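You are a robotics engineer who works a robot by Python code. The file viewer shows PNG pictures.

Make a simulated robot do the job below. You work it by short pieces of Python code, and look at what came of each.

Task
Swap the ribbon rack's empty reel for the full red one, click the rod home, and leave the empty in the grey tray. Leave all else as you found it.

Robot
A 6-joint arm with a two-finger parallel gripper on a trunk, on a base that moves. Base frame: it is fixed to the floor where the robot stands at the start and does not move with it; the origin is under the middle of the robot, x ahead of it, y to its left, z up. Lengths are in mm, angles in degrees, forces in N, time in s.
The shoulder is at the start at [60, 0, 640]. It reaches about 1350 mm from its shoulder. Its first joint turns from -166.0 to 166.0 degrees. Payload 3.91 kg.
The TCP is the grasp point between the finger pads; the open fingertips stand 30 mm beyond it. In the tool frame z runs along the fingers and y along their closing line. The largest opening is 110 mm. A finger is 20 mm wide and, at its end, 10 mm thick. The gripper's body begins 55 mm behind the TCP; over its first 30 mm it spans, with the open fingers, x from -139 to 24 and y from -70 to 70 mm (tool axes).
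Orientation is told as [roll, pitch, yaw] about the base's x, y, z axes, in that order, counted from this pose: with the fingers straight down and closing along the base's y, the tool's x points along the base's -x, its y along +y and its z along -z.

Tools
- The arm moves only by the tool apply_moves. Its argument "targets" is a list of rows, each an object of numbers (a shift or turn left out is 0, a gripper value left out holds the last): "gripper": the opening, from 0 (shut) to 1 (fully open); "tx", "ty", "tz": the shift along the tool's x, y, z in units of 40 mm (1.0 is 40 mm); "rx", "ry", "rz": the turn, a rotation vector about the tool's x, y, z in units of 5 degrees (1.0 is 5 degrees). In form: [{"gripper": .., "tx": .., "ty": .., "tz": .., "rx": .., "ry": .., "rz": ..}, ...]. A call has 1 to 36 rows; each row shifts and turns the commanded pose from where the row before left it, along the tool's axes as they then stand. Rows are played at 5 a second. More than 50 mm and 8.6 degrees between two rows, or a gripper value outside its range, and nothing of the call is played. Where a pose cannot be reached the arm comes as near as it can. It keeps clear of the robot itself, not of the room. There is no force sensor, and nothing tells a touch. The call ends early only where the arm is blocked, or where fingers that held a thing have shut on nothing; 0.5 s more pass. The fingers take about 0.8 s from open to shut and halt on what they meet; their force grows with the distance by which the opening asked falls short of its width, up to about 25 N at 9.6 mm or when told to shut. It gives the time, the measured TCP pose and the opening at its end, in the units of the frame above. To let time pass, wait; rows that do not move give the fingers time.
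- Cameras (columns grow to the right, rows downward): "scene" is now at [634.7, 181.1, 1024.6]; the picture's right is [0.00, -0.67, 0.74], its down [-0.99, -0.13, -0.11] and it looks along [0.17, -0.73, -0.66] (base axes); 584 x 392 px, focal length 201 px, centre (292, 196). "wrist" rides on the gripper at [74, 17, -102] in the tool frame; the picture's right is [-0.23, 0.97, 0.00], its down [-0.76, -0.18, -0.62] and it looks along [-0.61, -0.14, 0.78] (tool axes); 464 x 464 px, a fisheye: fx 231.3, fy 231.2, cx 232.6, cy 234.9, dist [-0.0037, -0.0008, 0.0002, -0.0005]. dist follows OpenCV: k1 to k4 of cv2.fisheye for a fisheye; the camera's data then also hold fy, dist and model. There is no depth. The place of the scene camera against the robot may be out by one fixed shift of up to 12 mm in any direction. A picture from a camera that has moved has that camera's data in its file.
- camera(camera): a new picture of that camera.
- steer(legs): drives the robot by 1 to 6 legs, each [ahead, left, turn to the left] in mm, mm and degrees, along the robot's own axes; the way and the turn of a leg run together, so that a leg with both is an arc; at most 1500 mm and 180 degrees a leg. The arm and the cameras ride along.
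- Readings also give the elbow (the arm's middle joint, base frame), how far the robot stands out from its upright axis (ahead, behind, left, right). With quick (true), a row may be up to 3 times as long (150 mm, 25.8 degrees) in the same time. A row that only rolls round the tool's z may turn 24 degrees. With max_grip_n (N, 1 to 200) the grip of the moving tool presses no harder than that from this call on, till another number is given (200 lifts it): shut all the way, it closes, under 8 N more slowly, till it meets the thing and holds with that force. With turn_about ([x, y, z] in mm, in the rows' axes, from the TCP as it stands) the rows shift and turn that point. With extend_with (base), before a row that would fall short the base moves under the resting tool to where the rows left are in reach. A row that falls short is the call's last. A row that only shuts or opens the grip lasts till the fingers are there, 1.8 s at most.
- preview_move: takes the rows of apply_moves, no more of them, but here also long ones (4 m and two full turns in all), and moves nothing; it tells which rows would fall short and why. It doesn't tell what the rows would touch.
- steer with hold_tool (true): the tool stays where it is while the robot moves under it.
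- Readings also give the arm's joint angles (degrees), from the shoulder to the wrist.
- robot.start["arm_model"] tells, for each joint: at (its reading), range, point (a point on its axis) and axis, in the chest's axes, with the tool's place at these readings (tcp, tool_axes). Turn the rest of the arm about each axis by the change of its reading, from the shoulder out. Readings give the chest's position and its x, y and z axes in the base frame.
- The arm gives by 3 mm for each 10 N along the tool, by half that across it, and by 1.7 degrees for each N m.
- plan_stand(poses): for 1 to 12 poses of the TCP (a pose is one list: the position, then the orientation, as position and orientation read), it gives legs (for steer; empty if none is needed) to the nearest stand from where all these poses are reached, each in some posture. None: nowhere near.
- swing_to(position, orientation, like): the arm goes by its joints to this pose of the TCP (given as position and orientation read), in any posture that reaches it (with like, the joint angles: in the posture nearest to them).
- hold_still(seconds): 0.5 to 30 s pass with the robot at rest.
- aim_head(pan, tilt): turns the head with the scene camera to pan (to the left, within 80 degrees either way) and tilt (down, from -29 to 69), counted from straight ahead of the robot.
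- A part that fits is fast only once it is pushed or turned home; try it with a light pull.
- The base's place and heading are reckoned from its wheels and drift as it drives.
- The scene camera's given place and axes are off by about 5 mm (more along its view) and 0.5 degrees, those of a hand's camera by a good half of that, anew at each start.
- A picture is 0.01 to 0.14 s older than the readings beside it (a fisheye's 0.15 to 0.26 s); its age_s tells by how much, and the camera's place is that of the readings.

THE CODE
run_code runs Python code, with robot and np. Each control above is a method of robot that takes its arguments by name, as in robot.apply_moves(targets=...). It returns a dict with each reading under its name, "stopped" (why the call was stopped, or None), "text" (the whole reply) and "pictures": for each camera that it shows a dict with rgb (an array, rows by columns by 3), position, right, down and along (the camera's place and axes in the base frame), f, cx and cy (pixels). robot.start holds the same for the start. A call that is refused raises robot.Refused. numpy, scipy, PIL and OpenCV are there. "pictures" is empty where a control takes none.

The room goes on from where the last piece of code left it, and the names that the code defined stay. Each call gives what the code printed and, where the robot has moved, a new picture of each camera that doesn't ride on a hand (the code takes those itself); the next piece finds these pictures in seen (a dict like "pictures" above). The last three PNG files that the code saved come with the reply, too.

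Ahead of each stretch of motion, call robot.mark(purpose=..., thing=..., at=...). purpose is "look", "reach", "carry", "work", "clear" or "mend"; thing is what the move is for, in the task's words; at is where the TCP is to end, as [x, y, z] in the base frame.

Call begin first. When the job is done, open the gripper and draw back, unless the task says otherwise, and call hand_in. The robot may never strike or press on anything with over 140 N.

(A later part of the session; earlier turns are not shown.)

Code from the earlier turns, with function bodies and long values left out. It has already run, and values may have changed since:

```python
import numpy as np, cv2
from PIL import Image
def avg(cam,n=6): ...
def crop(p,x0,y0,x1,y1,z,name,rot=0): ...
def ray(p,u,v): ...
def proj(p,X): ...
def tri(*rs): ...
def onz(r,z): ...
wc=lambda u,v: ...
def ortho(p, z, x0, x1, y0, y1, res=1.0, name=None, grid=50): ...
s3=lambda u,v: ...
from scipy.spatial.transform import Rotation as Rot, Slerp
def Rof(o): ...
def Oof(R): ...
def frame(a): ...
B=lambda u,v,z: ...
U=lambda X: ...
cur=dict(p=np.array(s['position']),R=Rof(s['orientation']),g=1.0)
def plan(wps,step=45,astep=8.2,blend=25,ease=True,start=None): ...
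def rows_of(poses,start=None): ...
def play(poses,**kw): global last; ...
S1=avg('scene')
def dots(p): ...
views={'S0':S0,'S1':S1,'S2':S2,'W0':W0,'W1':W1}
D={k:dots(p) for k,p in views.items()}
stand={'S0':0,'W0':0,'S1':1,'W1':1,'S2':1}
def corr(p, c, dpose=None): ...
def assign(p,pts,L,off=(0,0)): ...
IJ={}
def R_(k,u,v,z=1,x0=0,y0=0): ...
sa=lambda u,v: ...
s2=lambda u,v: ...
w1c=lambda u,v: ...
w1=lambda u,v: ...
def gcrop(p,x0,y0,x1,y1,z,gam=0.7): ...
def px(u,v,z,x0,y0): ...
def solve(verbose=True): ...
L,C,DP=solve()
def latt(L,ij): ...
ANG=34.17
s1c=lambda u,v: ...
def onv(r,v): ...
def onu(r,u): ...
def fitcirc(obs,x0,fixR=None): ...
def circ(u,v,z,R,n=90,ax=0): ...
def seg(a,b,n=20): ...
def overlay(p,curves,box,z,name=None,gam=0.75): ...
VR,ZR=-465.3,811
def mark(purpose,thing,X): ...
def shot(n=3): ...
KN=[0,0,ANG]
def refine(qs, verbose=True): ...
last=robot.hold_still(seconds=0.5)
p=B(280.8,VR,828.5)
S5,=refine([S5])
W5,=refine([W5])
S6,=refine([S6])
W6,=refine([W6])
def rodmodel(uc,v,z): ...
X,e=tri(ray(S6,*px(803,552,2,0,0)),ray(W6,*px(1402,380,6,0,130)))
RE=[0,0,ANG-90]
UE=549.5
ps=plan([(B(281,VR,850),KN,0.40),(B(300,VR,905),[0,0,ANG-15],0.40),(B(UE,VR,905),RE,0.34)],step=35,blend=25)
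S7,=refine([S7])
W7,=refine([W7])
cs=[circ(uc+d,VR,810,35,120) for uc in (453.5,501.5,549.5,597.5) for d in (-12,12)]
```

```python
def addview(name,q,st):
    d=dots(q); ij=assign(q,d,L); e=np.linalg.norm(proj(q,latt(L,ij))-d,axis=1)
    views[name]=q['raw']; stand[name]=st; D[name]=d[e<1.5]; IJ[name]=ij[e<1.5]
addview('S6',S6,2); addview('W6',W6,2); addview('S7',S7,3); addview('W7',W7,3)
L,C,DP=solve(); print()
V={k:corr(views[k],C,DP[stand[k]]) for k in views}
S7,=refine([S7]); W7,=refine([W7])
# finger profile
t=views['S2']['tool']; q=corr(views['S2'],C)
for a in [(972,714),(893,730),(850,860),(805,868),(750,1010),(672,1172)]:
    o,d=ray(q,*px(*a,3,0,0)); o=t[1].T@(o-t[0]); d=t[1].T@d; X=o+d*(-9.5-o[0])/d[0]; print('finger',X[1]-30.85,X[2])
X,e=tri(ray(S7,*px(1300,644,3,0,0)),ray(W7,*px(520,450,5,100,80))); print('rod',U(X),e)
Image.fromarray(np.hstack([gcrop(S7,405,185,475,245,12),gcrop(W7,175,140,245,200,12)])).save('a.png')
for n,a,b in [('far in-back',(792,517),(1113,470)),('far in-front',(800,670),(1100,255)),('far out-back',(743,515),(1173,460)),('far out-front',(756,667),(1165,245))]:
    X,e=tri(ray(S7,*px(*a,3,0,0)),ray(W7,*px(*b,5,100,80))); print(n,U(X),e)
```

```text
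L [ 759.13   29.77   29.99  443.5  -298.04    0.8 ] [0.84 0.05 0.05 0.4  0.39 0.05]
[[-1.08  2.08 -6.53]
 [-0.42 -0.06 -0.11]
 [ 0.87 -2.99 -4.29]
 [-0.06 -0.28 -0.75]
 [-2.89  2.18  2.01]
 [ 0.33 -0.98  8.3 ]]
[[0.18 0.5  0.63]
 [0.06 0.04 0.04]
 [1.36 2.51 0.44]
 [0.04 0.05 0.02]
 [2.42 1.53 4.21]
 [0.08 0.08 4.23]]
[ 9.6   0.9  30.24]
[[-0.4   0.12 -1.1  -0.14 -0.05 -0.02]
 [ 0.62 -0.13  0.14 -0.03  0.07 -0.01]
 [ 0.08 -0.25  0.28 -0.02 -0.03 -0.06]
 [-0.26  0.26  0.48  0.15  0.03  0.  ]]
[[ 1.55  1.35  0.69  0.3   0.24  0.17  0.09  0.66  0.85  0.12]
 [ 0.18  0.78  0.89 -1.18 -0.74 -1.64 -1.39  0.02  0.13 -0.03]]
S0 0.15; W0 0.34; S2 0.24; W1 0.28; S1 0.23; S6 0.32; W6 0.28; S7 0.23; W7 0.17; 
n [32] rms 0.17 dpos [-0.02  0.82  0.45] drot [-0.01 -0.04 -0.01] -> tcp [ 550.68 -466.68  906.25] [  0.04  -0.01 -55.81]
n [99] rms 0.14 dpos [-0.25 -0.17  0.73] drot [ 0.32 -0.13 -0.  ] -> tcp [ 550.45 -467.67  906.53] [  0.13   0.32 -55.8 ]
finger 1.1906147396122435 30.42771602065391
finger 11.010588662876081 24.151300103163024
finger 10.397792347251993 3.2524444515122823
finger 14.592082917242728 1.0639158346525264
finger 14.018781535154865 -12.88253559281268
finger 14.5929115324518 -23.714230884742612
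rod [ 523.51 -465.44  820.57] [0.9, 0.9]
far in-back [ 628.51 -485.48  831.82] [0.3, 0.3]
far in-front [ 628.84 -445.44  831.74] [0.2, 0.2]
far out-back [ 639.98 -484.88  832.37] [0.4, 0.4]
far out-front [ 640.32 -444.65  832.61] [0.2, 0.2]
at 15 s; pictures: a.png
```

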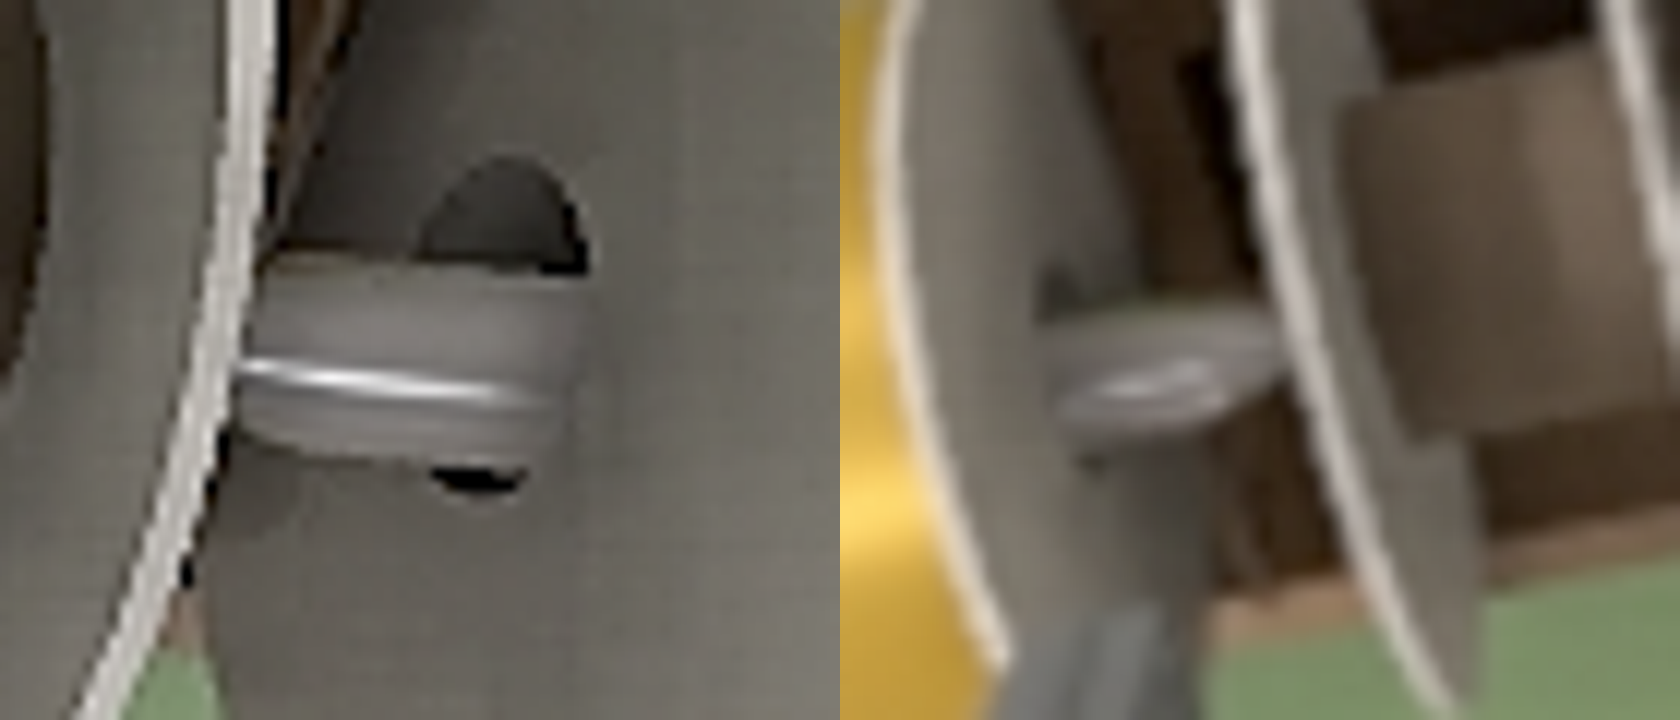

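```python
Mof=lambda p: np.array([p['right'],p['down'],p['along']]).T
Mn=Rot.from_matrix([views[k]['tool'][1].T@Mof(views[k]) for k in views if k[0]=='W']).mean().as_matrix()
print([ (views[k]['tool'][1].T@(views[k]['position']-views[k]['tool'][0])) for k in views if k[0]=='W'])
def tool_from(w):
    Rt=Rot.from_matrix(Mof(w)@Mn.T).as_matrix(); return (w['position']-Rt@np.array([74,17,-102.]),Rt)
for a,b in [('S0','W0'),('S1','W1'),('S2','W1'),('S6','W6'),('S7','W7')]:
    views[a]['tool']=views[b]['tool']=tool_from(views[b])
def shot(n=3):
    a=avg('scene',n); b=avg('wrist',n); out=[]
    for p in (a,b):
        p['tool']=tool_from(b); q=corr(p,C); q['raw']=p; out.append(q)
    return out
L,C,DP=solve(); print()
def one(k):
    q=corr(views[k],C); q['raw']=views[k]; return refine([q],False)[0]
V={k:one(k) for k in views}
S7,=refine([V['S7']]); W7,=refine([V['W7']])
s7=lambda u,v: ray(S7,*px(u,v,3,0,0)); w7=lambda u,v: ray(W7,*px(u,v,5,100,80))
print('empty near',fitcirc([s7(1256,456),s7(1274,495),s7(1280,560),s7(1272,640),s7(1247,720),s7(1215,767),w7(541,265),w7(546,350),w7(563,440),w7(590,525),w7(618,585)],[537,-465,810,35],35))
print('empty far',fitcirc([s7(1126,450),s7(1130,520),s7(1123,600),s7(1108,680),s7(1090,735),w7(687,230),w7(699,310),w7(720,400),w7(742,490),w7(759,555)],[561,-465,810,35],35))
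for n,a,b,c in [('in-front',(1193,493),(655,580),(1003,500)),('out-back',(1432,581),(245,565),(945,427))]:
    X,e=tri(s2(*a),w1c(*b),sa(*c)); print(n,U(X),e)
for n,a,b in [('far in-back',(792,517),(1113,470)),('far out-front',(756,667),(1165,245))]:
    X,e=tri(s7(*a),w7(*b)); print(n,U(X),e)
crop(S1,150,185,310,392,6,'a.png')
```

```text
[array([  71.88,   17.7 , -101.77]), array([  73.68,   17.23, -101.77]), array([  72.16,   17.98, -101.79]), array([  72.5 ,   18.92, -102.1 ])]
L [ 759.44   29.77   29.98  444.41 -297.83    0.78] [0.85 0.05 0.05 0.43 0.42 0.05]
[[-0.22  2.8  -6.32]
 [-0.41 -0.06 -0.11]
 [ 1.1  -2.55 -4.24]
 [-0.06 -0.28 -0.75]
 [-4.12  3.11  3.33]
 [ 0.34 -0.98  9.81]]
[[0.18 0.49 0.64]
 [0.06 0.04 0.04]
 [1.35 2.5  0.44]
 [0.04 0.05 0.02]
 [2.41 1.52 4.49]
 [0.08 0.08 4.51]]
[ 9.6   1.17 30.31]
[[-0.5   0.08 -1.1  -0.14 -0.05 -0.03]
 [ 0.89 -0.47  0.13 -0.04  0.06 -0.02]
 [ 0.35 -0.57  0.29 -0.02 -0.04 -0.08]
 [-0.7   1.16  0.48  0.16  0.04 -0.02]]
[[ 0.67  0.49  0.37  0.98  0.86  0.46  0.38  0.77  0.66  0.24]
 [-0.84 -0.27 -0.33  0.21  0.44 -0.28 -0.29  0.24  0.15 -0.31]]
S0 0.15; W0 0.34; S2 0.24; W1 0.28; S1 0.23; S6 0.32; W6 0.28; S7 0.23; W7 0.17; 
n [32] rms 0.18 dpos [0.14 1.82 0.45] drot [-0.   -0.04 -0.03] -> tcp [ 552.68 -467.21  906.39] [ -0.01  -0.02 -55.81]
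n [99] rms 0.14 dpos [-0.09  0.85  0.72] drot [ 0.32 -0.13 -0.02] -> tcp [ 552.45 -468.19  906.66] [  0.08   0.3  -55.81]
empty near (array([ 538.21, -465.07,  811.2 ,   35.  ]), np.float64(0.4156942403958763))
empty far (array([ 563.13, -466.11,  814.99,   35.  ]), np.float64(0.5775201620644383))
in-front [ 425.3  -445.18  834.21] [0.3, 0.3, 0.3]
out-back [ 413.45 -485.22  833.36] [0.3, 0.1, 0.3]
far in-back [ 629.34 -485.32  832.12] [0.3, 0.3]
far out-front [ 641.15 -444.5   832.91] [0.2, 0.2]
at 15 s; pictures: a.png
```

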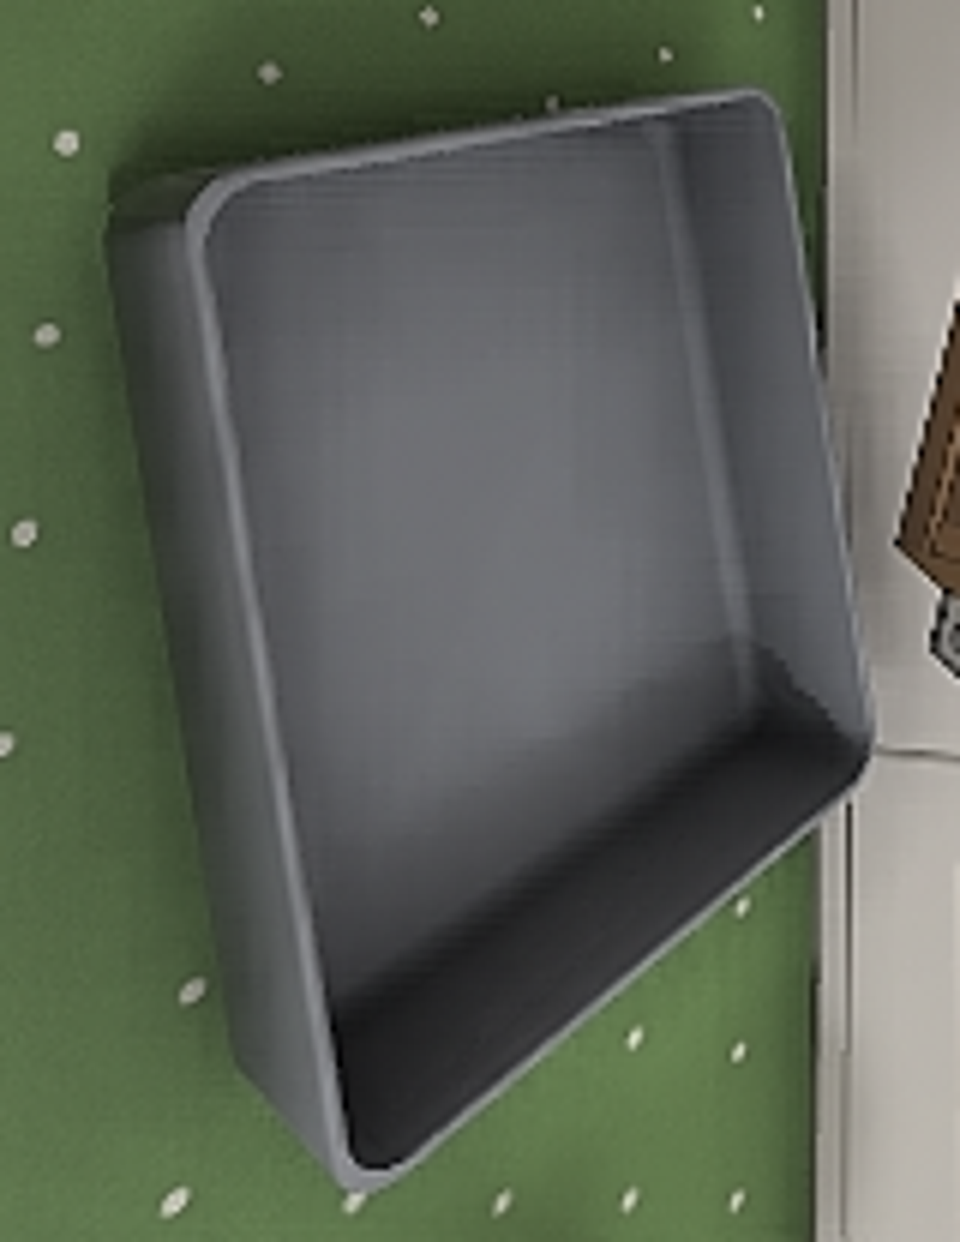

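```python
mark('reach','empty reel',B(549,-465,858))
ps=plan([(B(548,-463.6,885),RE,0.34),(B(548,-463.6,858),RE,0.34)],step=20)
play(ps)
S8,W8=shot(); S8,=refine([S8]); W8,=refine([W8])
cs=[circ(550.7+d,VR,810.5,35,120) for d in (-12,12)]
overlay(S8,cs,(0,0,584,392),2,'a.png'); overlay(W8,cs,(100,80,420,300),4,'b.png');
s1t=lambda u,v: ray(V['S1'],*px(u,v,6,150,185))
for n,a,b,c in [('FL',(205,192),(443,520),None),('BL',(768,95),(265,412),None),('BR',(872,760),(565,274),(149,577)),('FR',(362,1182),(760,350),(240,494))]:
    rs=[s1t(*a),sa(*b)]+([w1(*c)] if c else []); X,e=tri(*rs); print('tray',n,U(X),e)
```

```text
rows 4 stopped None t 16.4 | cmd [ 548.  -463.6  858. ] [  0.     0.   -55.83] | meas [ 548.45 -463.68  861.4 ] [0.0, 0.1, -55.8] gap 37.4
n [11] rms 0.16 dpos [0.34 1.74 0.37] drot [ 0.03 -0.09 -0.04] -> tcp [ 549.87 -462.89  860.75] [  0.1   -0.03 -55.91]
n [77] rms 0.15 dpos [ 0.61 -0.14  1.9 ] drot [0.34 0.03 0.01] -> tcp [ 550.14 -464.77  862.28] [ -0.02   0.28 -55.86]
tray FL [ 534.43 -580.11  798.65] [1.6, 1.6]
tray BL [ 560.97 -690.91  796.96] [0.8, 0.8]
tray BR [ 422.36 -722.72  798.22] [1.0, 0.5, 1.5]
tray FR [ 394.75 -616.08  798.55] [2.1, 0.1, 2.0]
at 16 s; pictures: scene, a.png, b.png
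```

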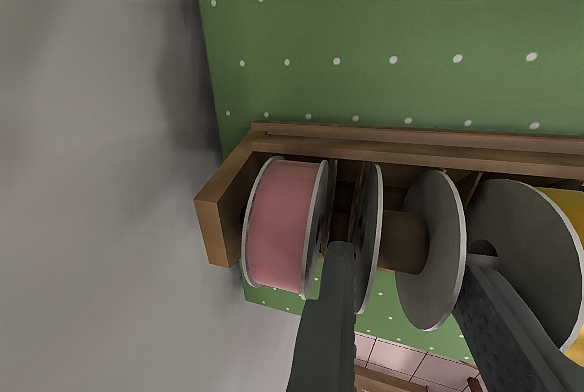

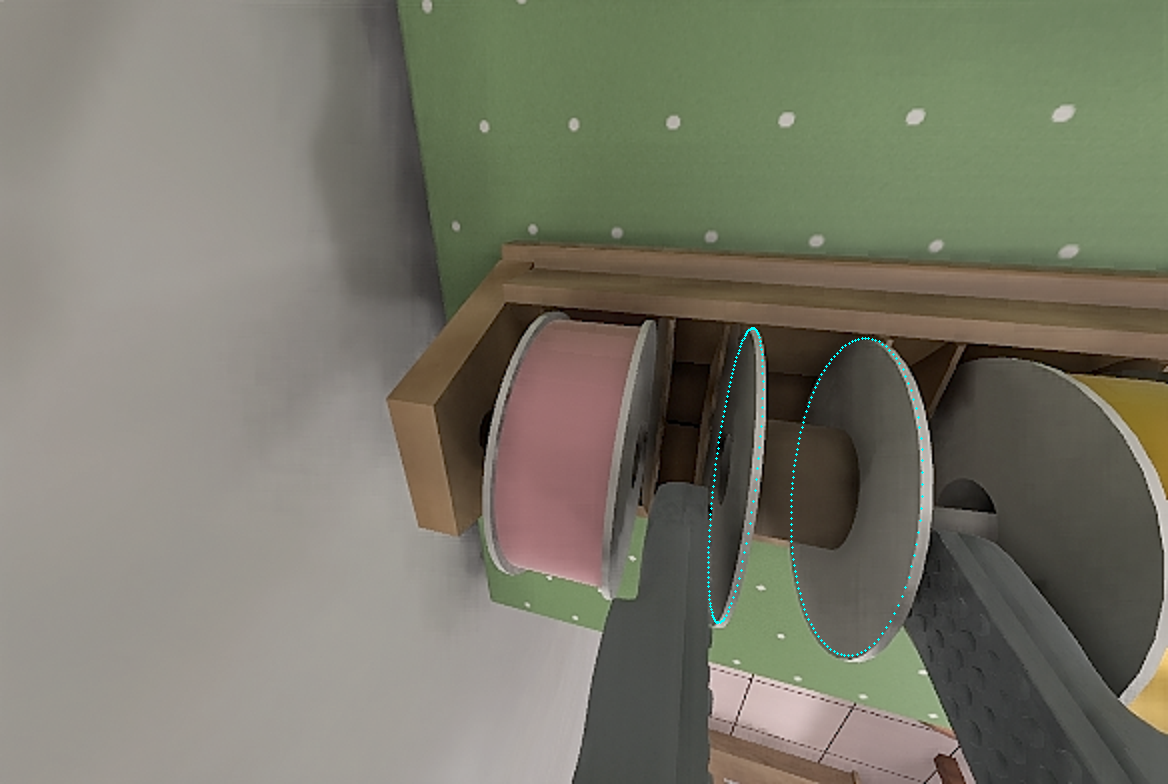

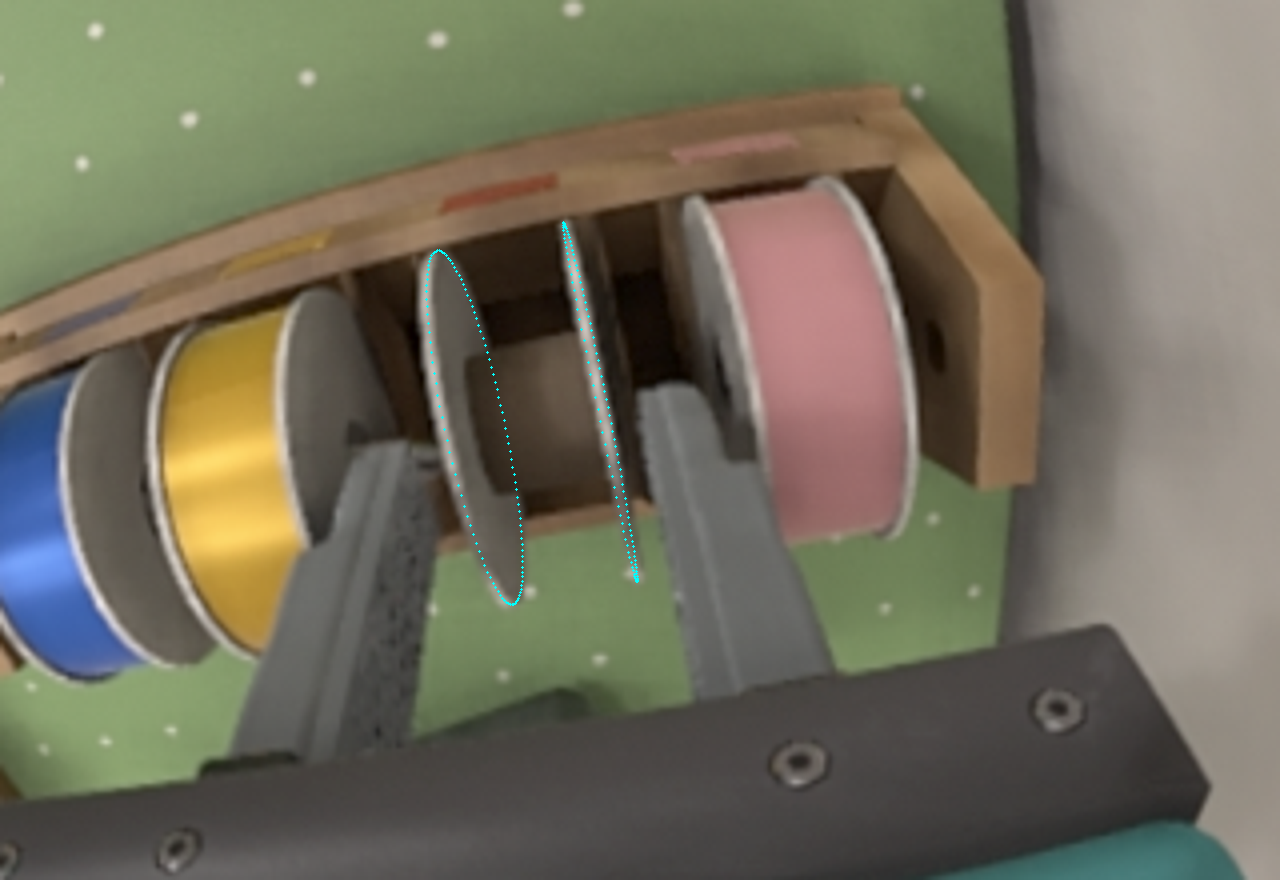

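```python
mark('carry','empty reel',B(478,-652,847))
play([(B(548.5,-464,857),Rof(RE),0.0)],max_grip_n=12)
if 21<last['finger_gap']<29:
    zs=857+np.cumsum([4,8,14,20,20,13,6])
    play([(B(548.5,-464,z),Rof(RE),0.0) for z in zs])
S9,W9=shot(); S9,=refine([S9]); W9,=refine([W9])
t=U(S9['tcp'][0]); print(t)
cs=[circ(t[0]+d,t[1]-1.5,t[2]-50,35,120) for d in (-12,12)]
overlay(S9,cs,(230,80,530,330),5,'a.png'); overlay(W9,[],(130,100,380,290),6,'b.png');
s3=lambda u,v: ray(V['S0'],(1752-v)/3-.5,u/3-.5)
print('poster',U(onz(s3(375,757),759.4)),U(onz(s3(720,660),759.4)),U(tri(s3(231,398),ray(V['S1'],513,157))[0]))
```

```text
rows 1 stopped None t 17.6 | cmd [ 548.5 -464.   857. ] [  0.     0.   -55.83] | meas [ 548.63 -465.01  860.  ] [-0.1, 0.2, -55.8] gap 25.6
rows 7 stopped None t 19.5 | cmd [ 548.5 -464.   942. ] [  0.     0.   -55.83] | meas [ 548.89 -464.1   942.7 ] [-0.1, 0.2, -55.8] gap 25.7
n [33] rms 0.17 dpos [0.08 1.78 0.33] drot [ 0.01 -0.03 -0.04] -> tcp [ 549.43 -464.37  942.87] [ -0.06   0.16 -55.85]
n [102] rms 0.14 dpos [ 0.82  0.83 -2.91] drot [ 0.34 -0.03 -0.05] -> tcp [ 550.17 -465.32  939.62] [ -0.06   0.49 -55.87]
[ 549.43 -464.37  942.87]
poster [ 620.07 -753.08  759.4 ] [ 250.26 -724.86  759.4 ] [ 619.1  -890.75 1025.16]
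at 19 s; pictures: scene, a.png, b.png
```

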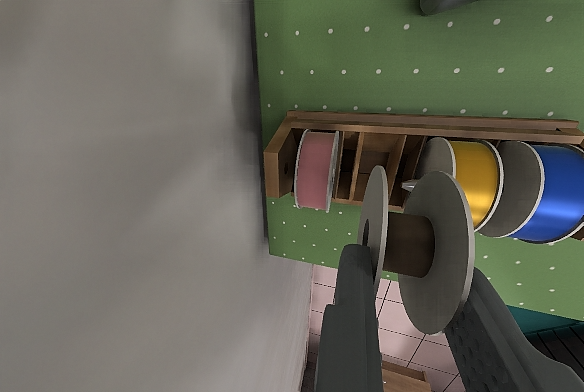

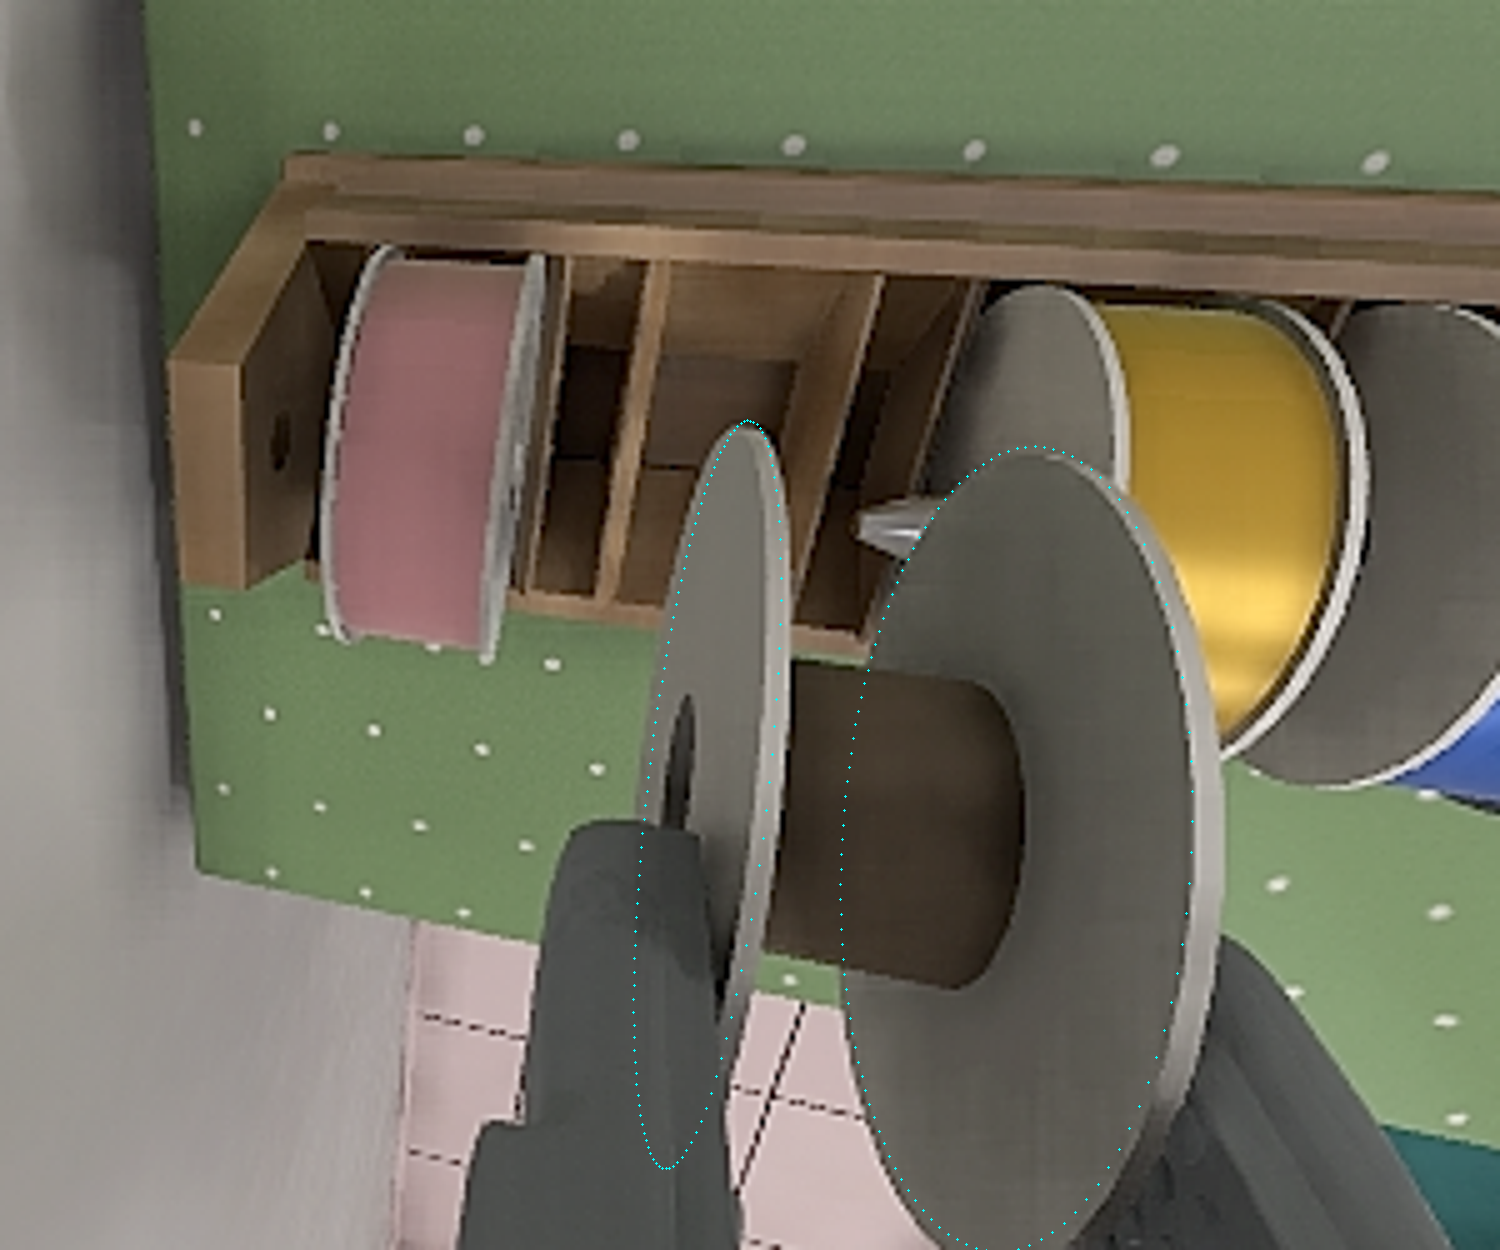

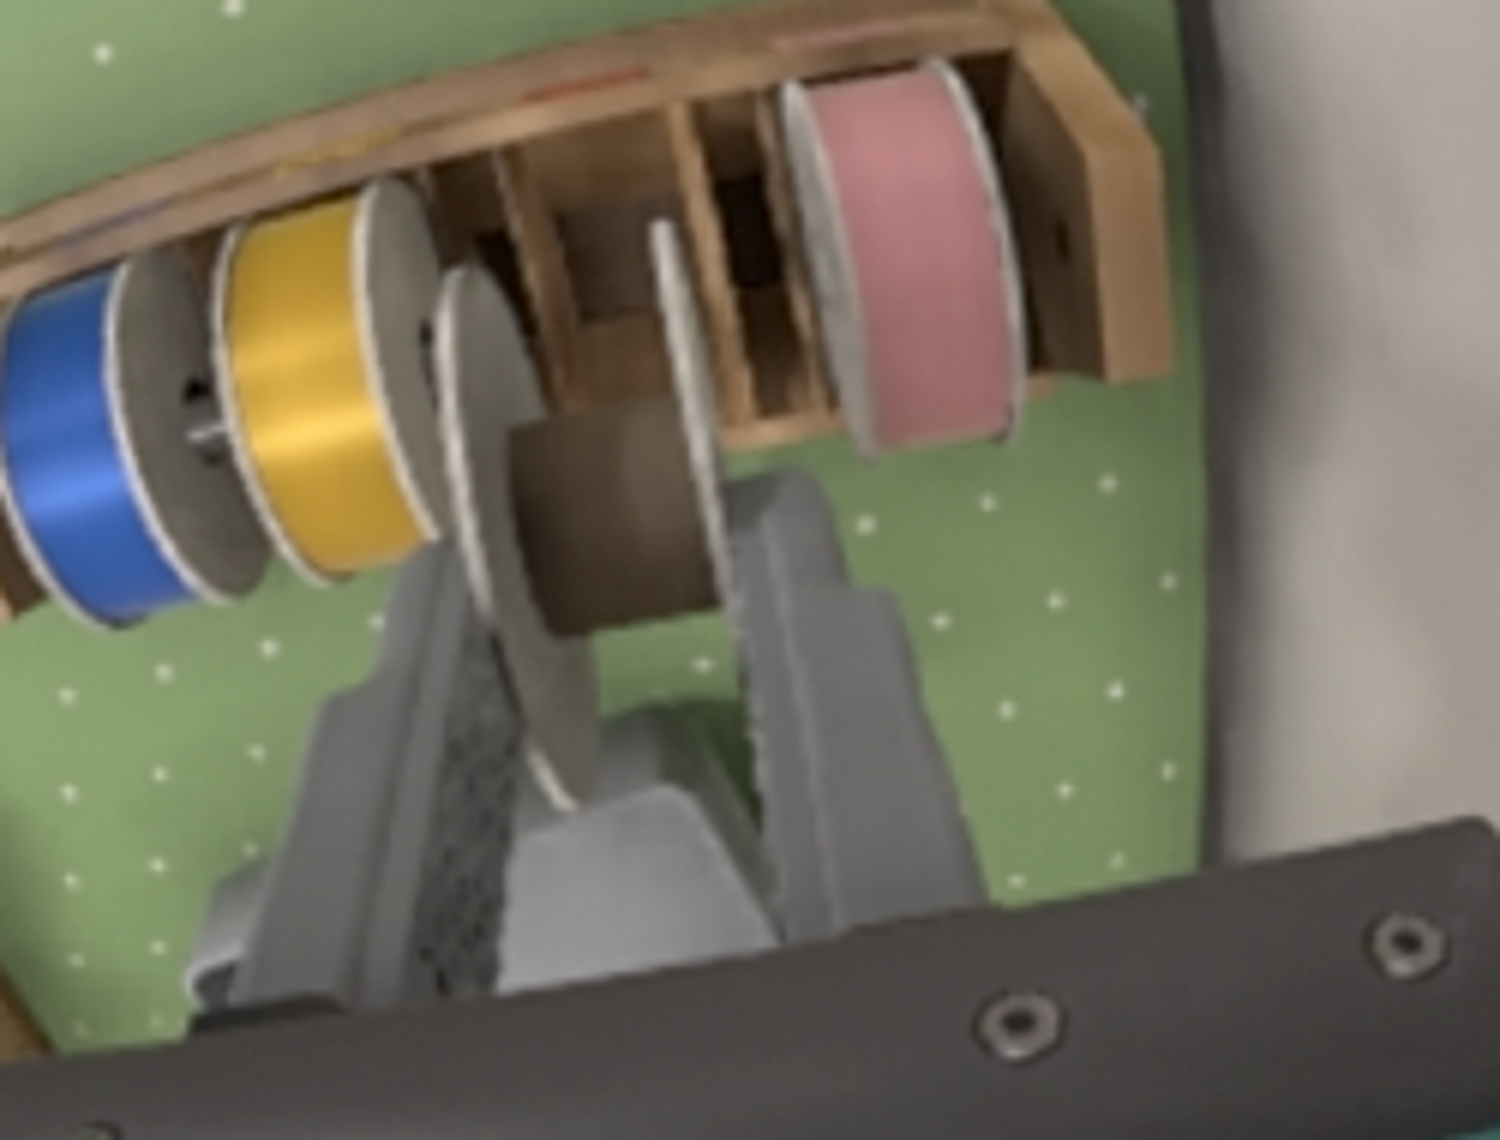

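```python
s9=lambda u,v: ray(S9,*px(u,v,5,230,80))
print('tip',onv(s9(860,527),-465.4))
w9=lambda u,v: ray(W9,*px(u,v,6,130,100))
print('slot',[U(tri(s9(*a),w9(*b))[0]) for a,b in [((597,600),(685,102)),((795,622),(497,152)),((650,261),(750,425))]])
TR=[0,0,ANG-15]
mark('carry','empty reel',B(478,-651,846))
ps=plan([(B(482,-640,935),[0,0,ANG-22],0.0),(B(478,-651,885),TR,0.0),(B(478,-651,853),TR,0.0)],step=28,blend=35)
ps+=[(B(478,-651,847),Rof(TR),0.0),(B(478,-651,844),Rof(TR),0.0)]
print(robot.preview_move(targets=rows_of(ps))['text'])
play(ps)
S10,W10=shot(); S10,=refine([S10]); W10,=refine([W10])
overlay(S10,[],(0,0,584,392),2,'a.png'); overlay(W10,[],(0,0,464,330),3,'b.png');
```

```text
tip [ 533.08 -465.4   822.98]
slot [array([ 568.35, -432.31,  795.43]), array([ 532.83, -433.69,  796.41]), array([ 568.  , -497.85,  795.28])]
every row is in reach
rows 15 stopped None t 22.7 | cmd [ 478. -651.  844.] [ 0.    0.   19.17] | meas [ 478.19 -653.36  846.1 ] [0.0, 0.1, 19.1] gap 25.7
n [44] rms 0.18 dpos [-0.22 -0.19  0.14] drot [-0.01 -0.02  0.01] -> tcp [ 479.35 -653.17  845.07] [ 0.06 -0.06 19.03]
n [34] rms 0.18 dpos [1.63 0.26 3.67] drot [-0.03  0.22 -0.12] -> tcp [ 481.19 -652.72  848.6 ] [-0.01  0.17 18.9 ]
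at 23 s; pictures: scene, a.png, b.png
```

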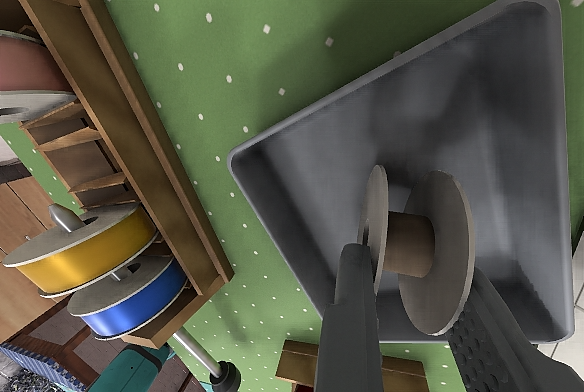

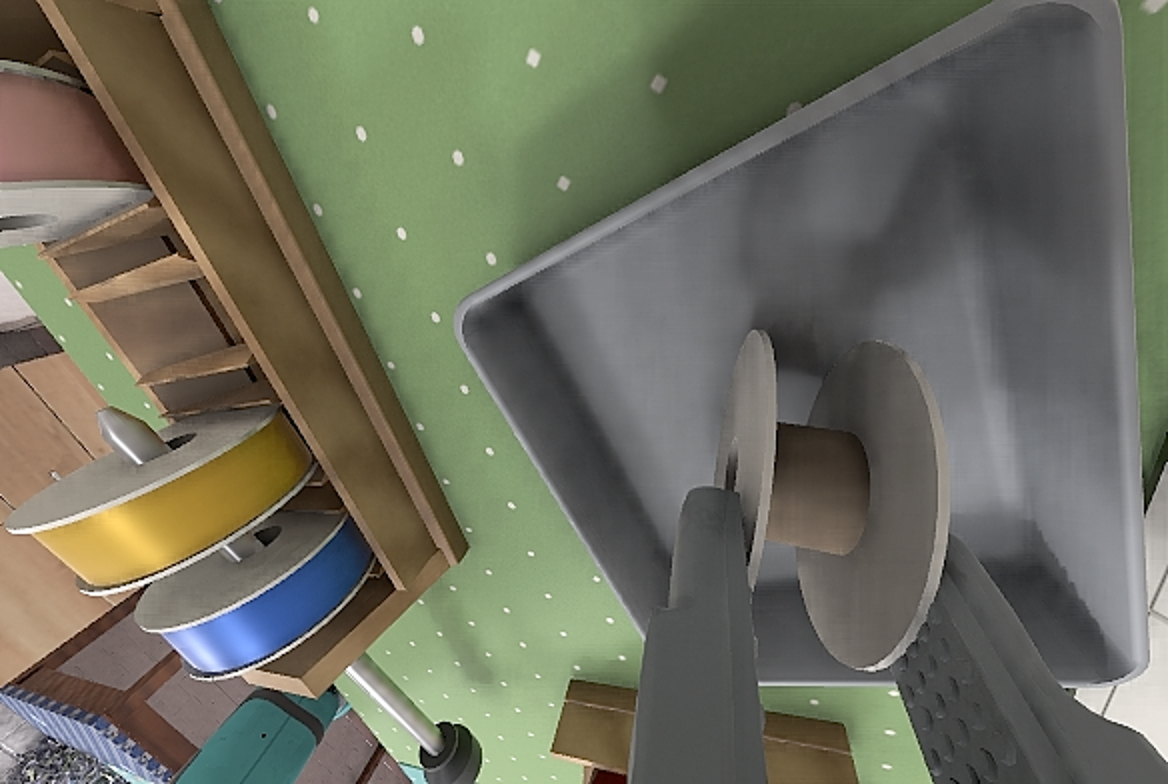

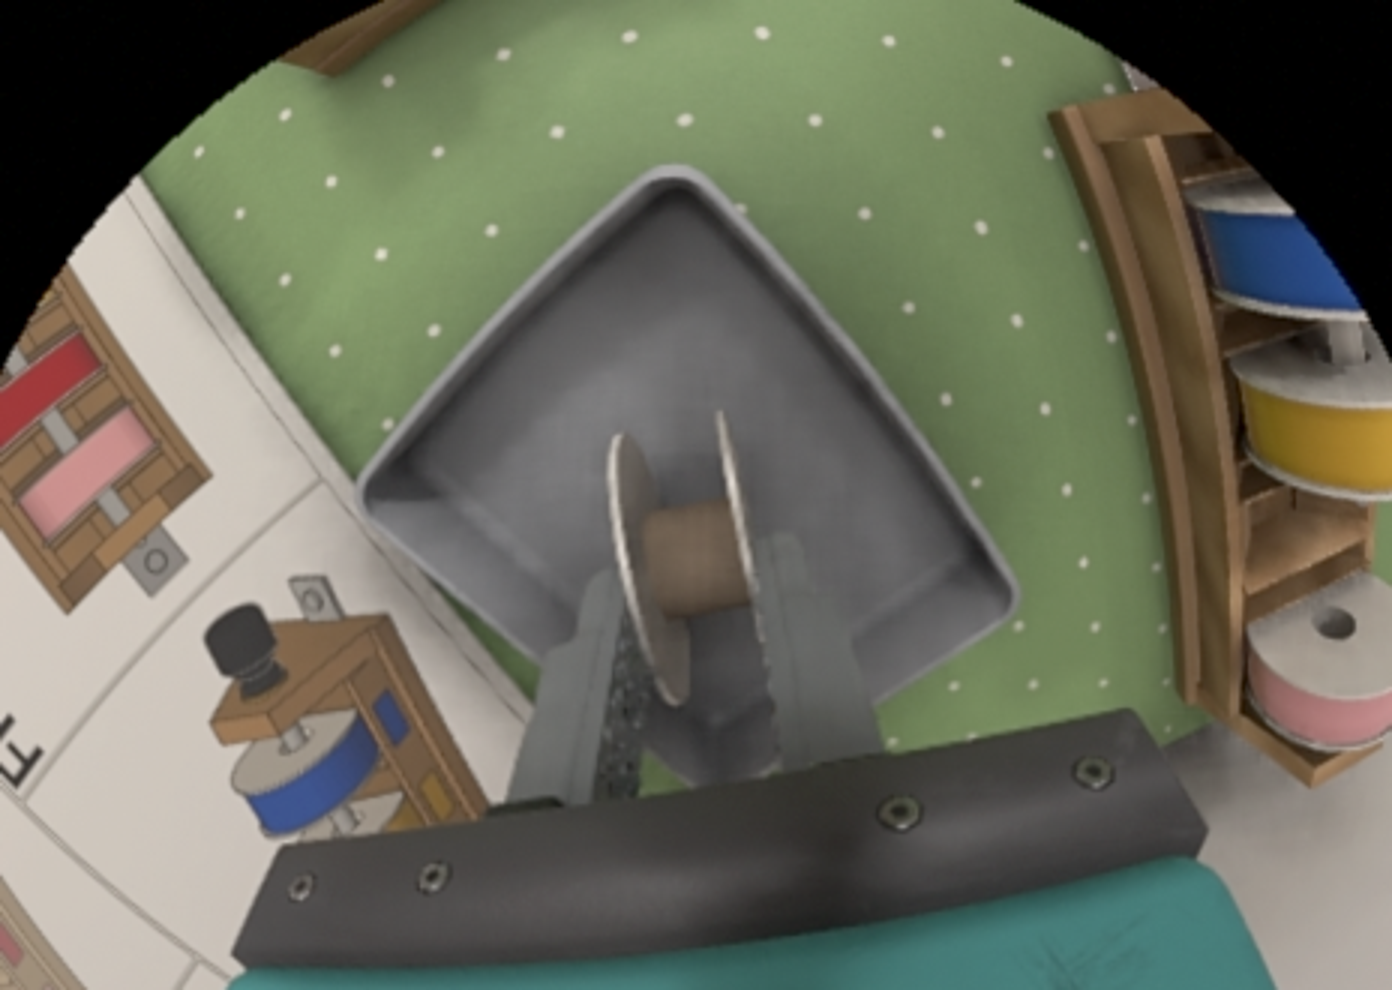

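```python
w6=lambda u,v: ray(V['W6'],*px(u,v,6,0,130))
Xr,e=tri(w6(660,529),s2(1479,1025),w1(214,204),sa(1152,272)); print('red face',U(Xr),e)
Xb,e=tri(w6(324,625),w1(104,283),sa(1027,207)); print('black face',U(Xb),e)
print('holder',U(onz(w6(826,60),759.4)),U(onz(w6(1010,517),759.4)),U(onz(s2(1372,779),759.4)),U(onz(s2(1291,924),759.4)),U(onz(ray(S10,*px(570,681,2,0,0)),759.4)),U(onz(sa(868,322),759.4)))
def reelcurves(c,axdeg,R=35):
    a=np.radians(axdeg); n=np.array([np.cos(a),np.sin(a),0])
    return [circ(*(np.array(c)+n*d),R,120,axdeg) for d in (-12.2,12.2)]+[circ(*(np.array(c)+n*13),8,40,axdeg)]
AX=92.0; n=np.array([np.cos(np.radians(AX)),np.sin(np.radians(AX)),0])
RC=U(Xr)-13*n; BC=U(Xb)-13*n; print(RC,BC)
cs=reelcurves(RC,AX)+reelcurves(BC,AX)
overlay(V['W6'],cs,(0,130,180,290),6,'a.png'); overlay(V['W1'],cs,(0,30,150,160),7,'b.png');
```

```text
red face [ 270.34 -557.93  811.57] [0.2, 0.3, 0.2, 0.4]
black face [ 269.43 -626.57  813.22] [0.9, 1.4, 0.9]
holder [ 231.59 -535.93  759.4 ] [ 310.37 -537.48  759.4 ] [ 309.3 -538.3  759.4] [ 230.79 -536.35  759.4 ] [ 306.92 -535.08  759.4 ] [ 305.36 -677.81  759.4 ]
[ 270.79 -570.92  811.57] [ 269.88 -639.56  813.22]
at 23 s; pictures: a.png, b.png
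```

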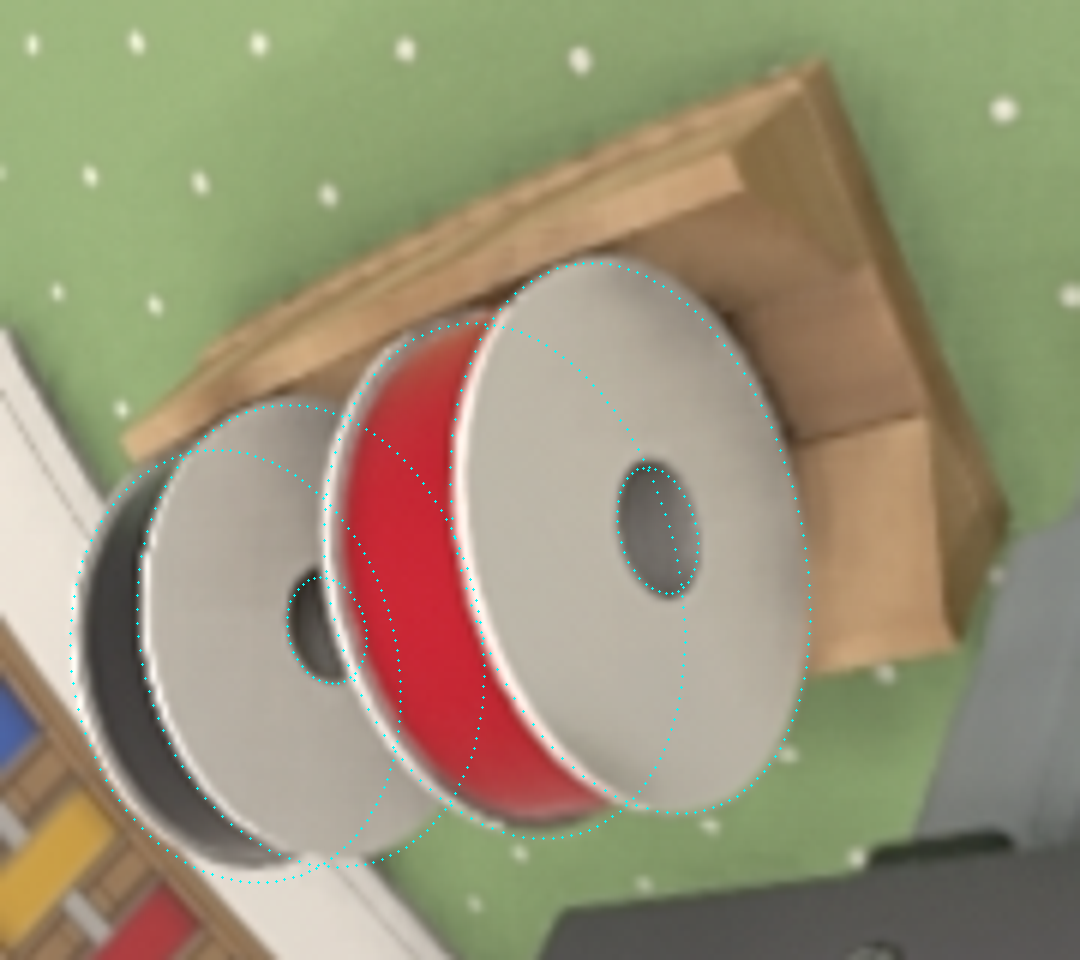

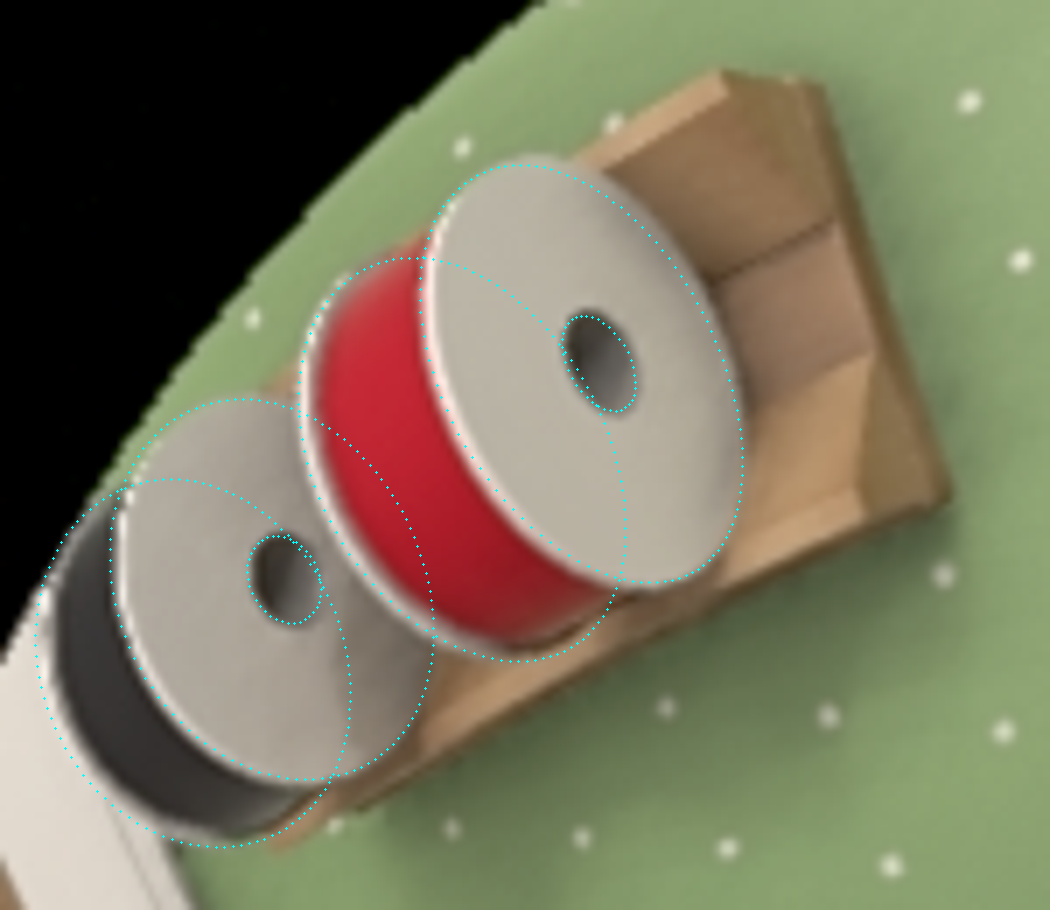

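```python
RD=[0,0,ANG-1.5]
mark('clear','empty reel',B(478,-651,880))
play([(cur['p'],cur['R'],0.27),(cur['p'],cur['R'],0.42)])
S11,W11=shot(); overlay(S11,[],(0,0,584,392),2,'c.png')
mark('reach','full red reel',B(270,-571,860))
ps=plan([(B(478,-651,897),TR,0.42),(B(270,-571,900),RD,0.42),(B(270,-571,858),RD,0.42)],step=30,blend=22)
play(ps+[ps[-1]])
S12,W12=shot(); S12,=refine([S12]); W12,=refine([W12])
cs=reelcurves([270,-571,811.5],88.5)
overlay(S12,cs,(0,0,584,392),2,'a.png'); overlay(W12,cs,(100,80,420,300),4,'b.png');
```

```text
rows 2 stopped None t 23.6 | cmd [ 478. -651.  844.] [ 0.    0.   19.17] | meas [ 480.85 -652.99  845.8 ] [0.1, 0.0, 19.0] gap 45.8
rows 14 stopped None t 26.7 | cmd [ 270. -571.  858.] [ 0.    0.   32.67] | meas [ 272.76 -572.65  860.5 ] [0.1, 0.0, 32.6] gap 45.8
n [61] rms 0.28 dpos [ 0.11 -0.68  0.03] drot [-0.   -0.01  0.  ] -> tcp [ 273.5  -574.99  860.45] [ 0.15 -0.06 32.56]
n [96] rms 0.16 dpos [0.38 1.18 2.04] drot [-0.08  0.25 -0.09] -> tcp [ 273.77 -573.12  862.47] [ 0.07  0.2  32.47]
at 27 s; pictures: scene, c.png, a.png, b.png
```

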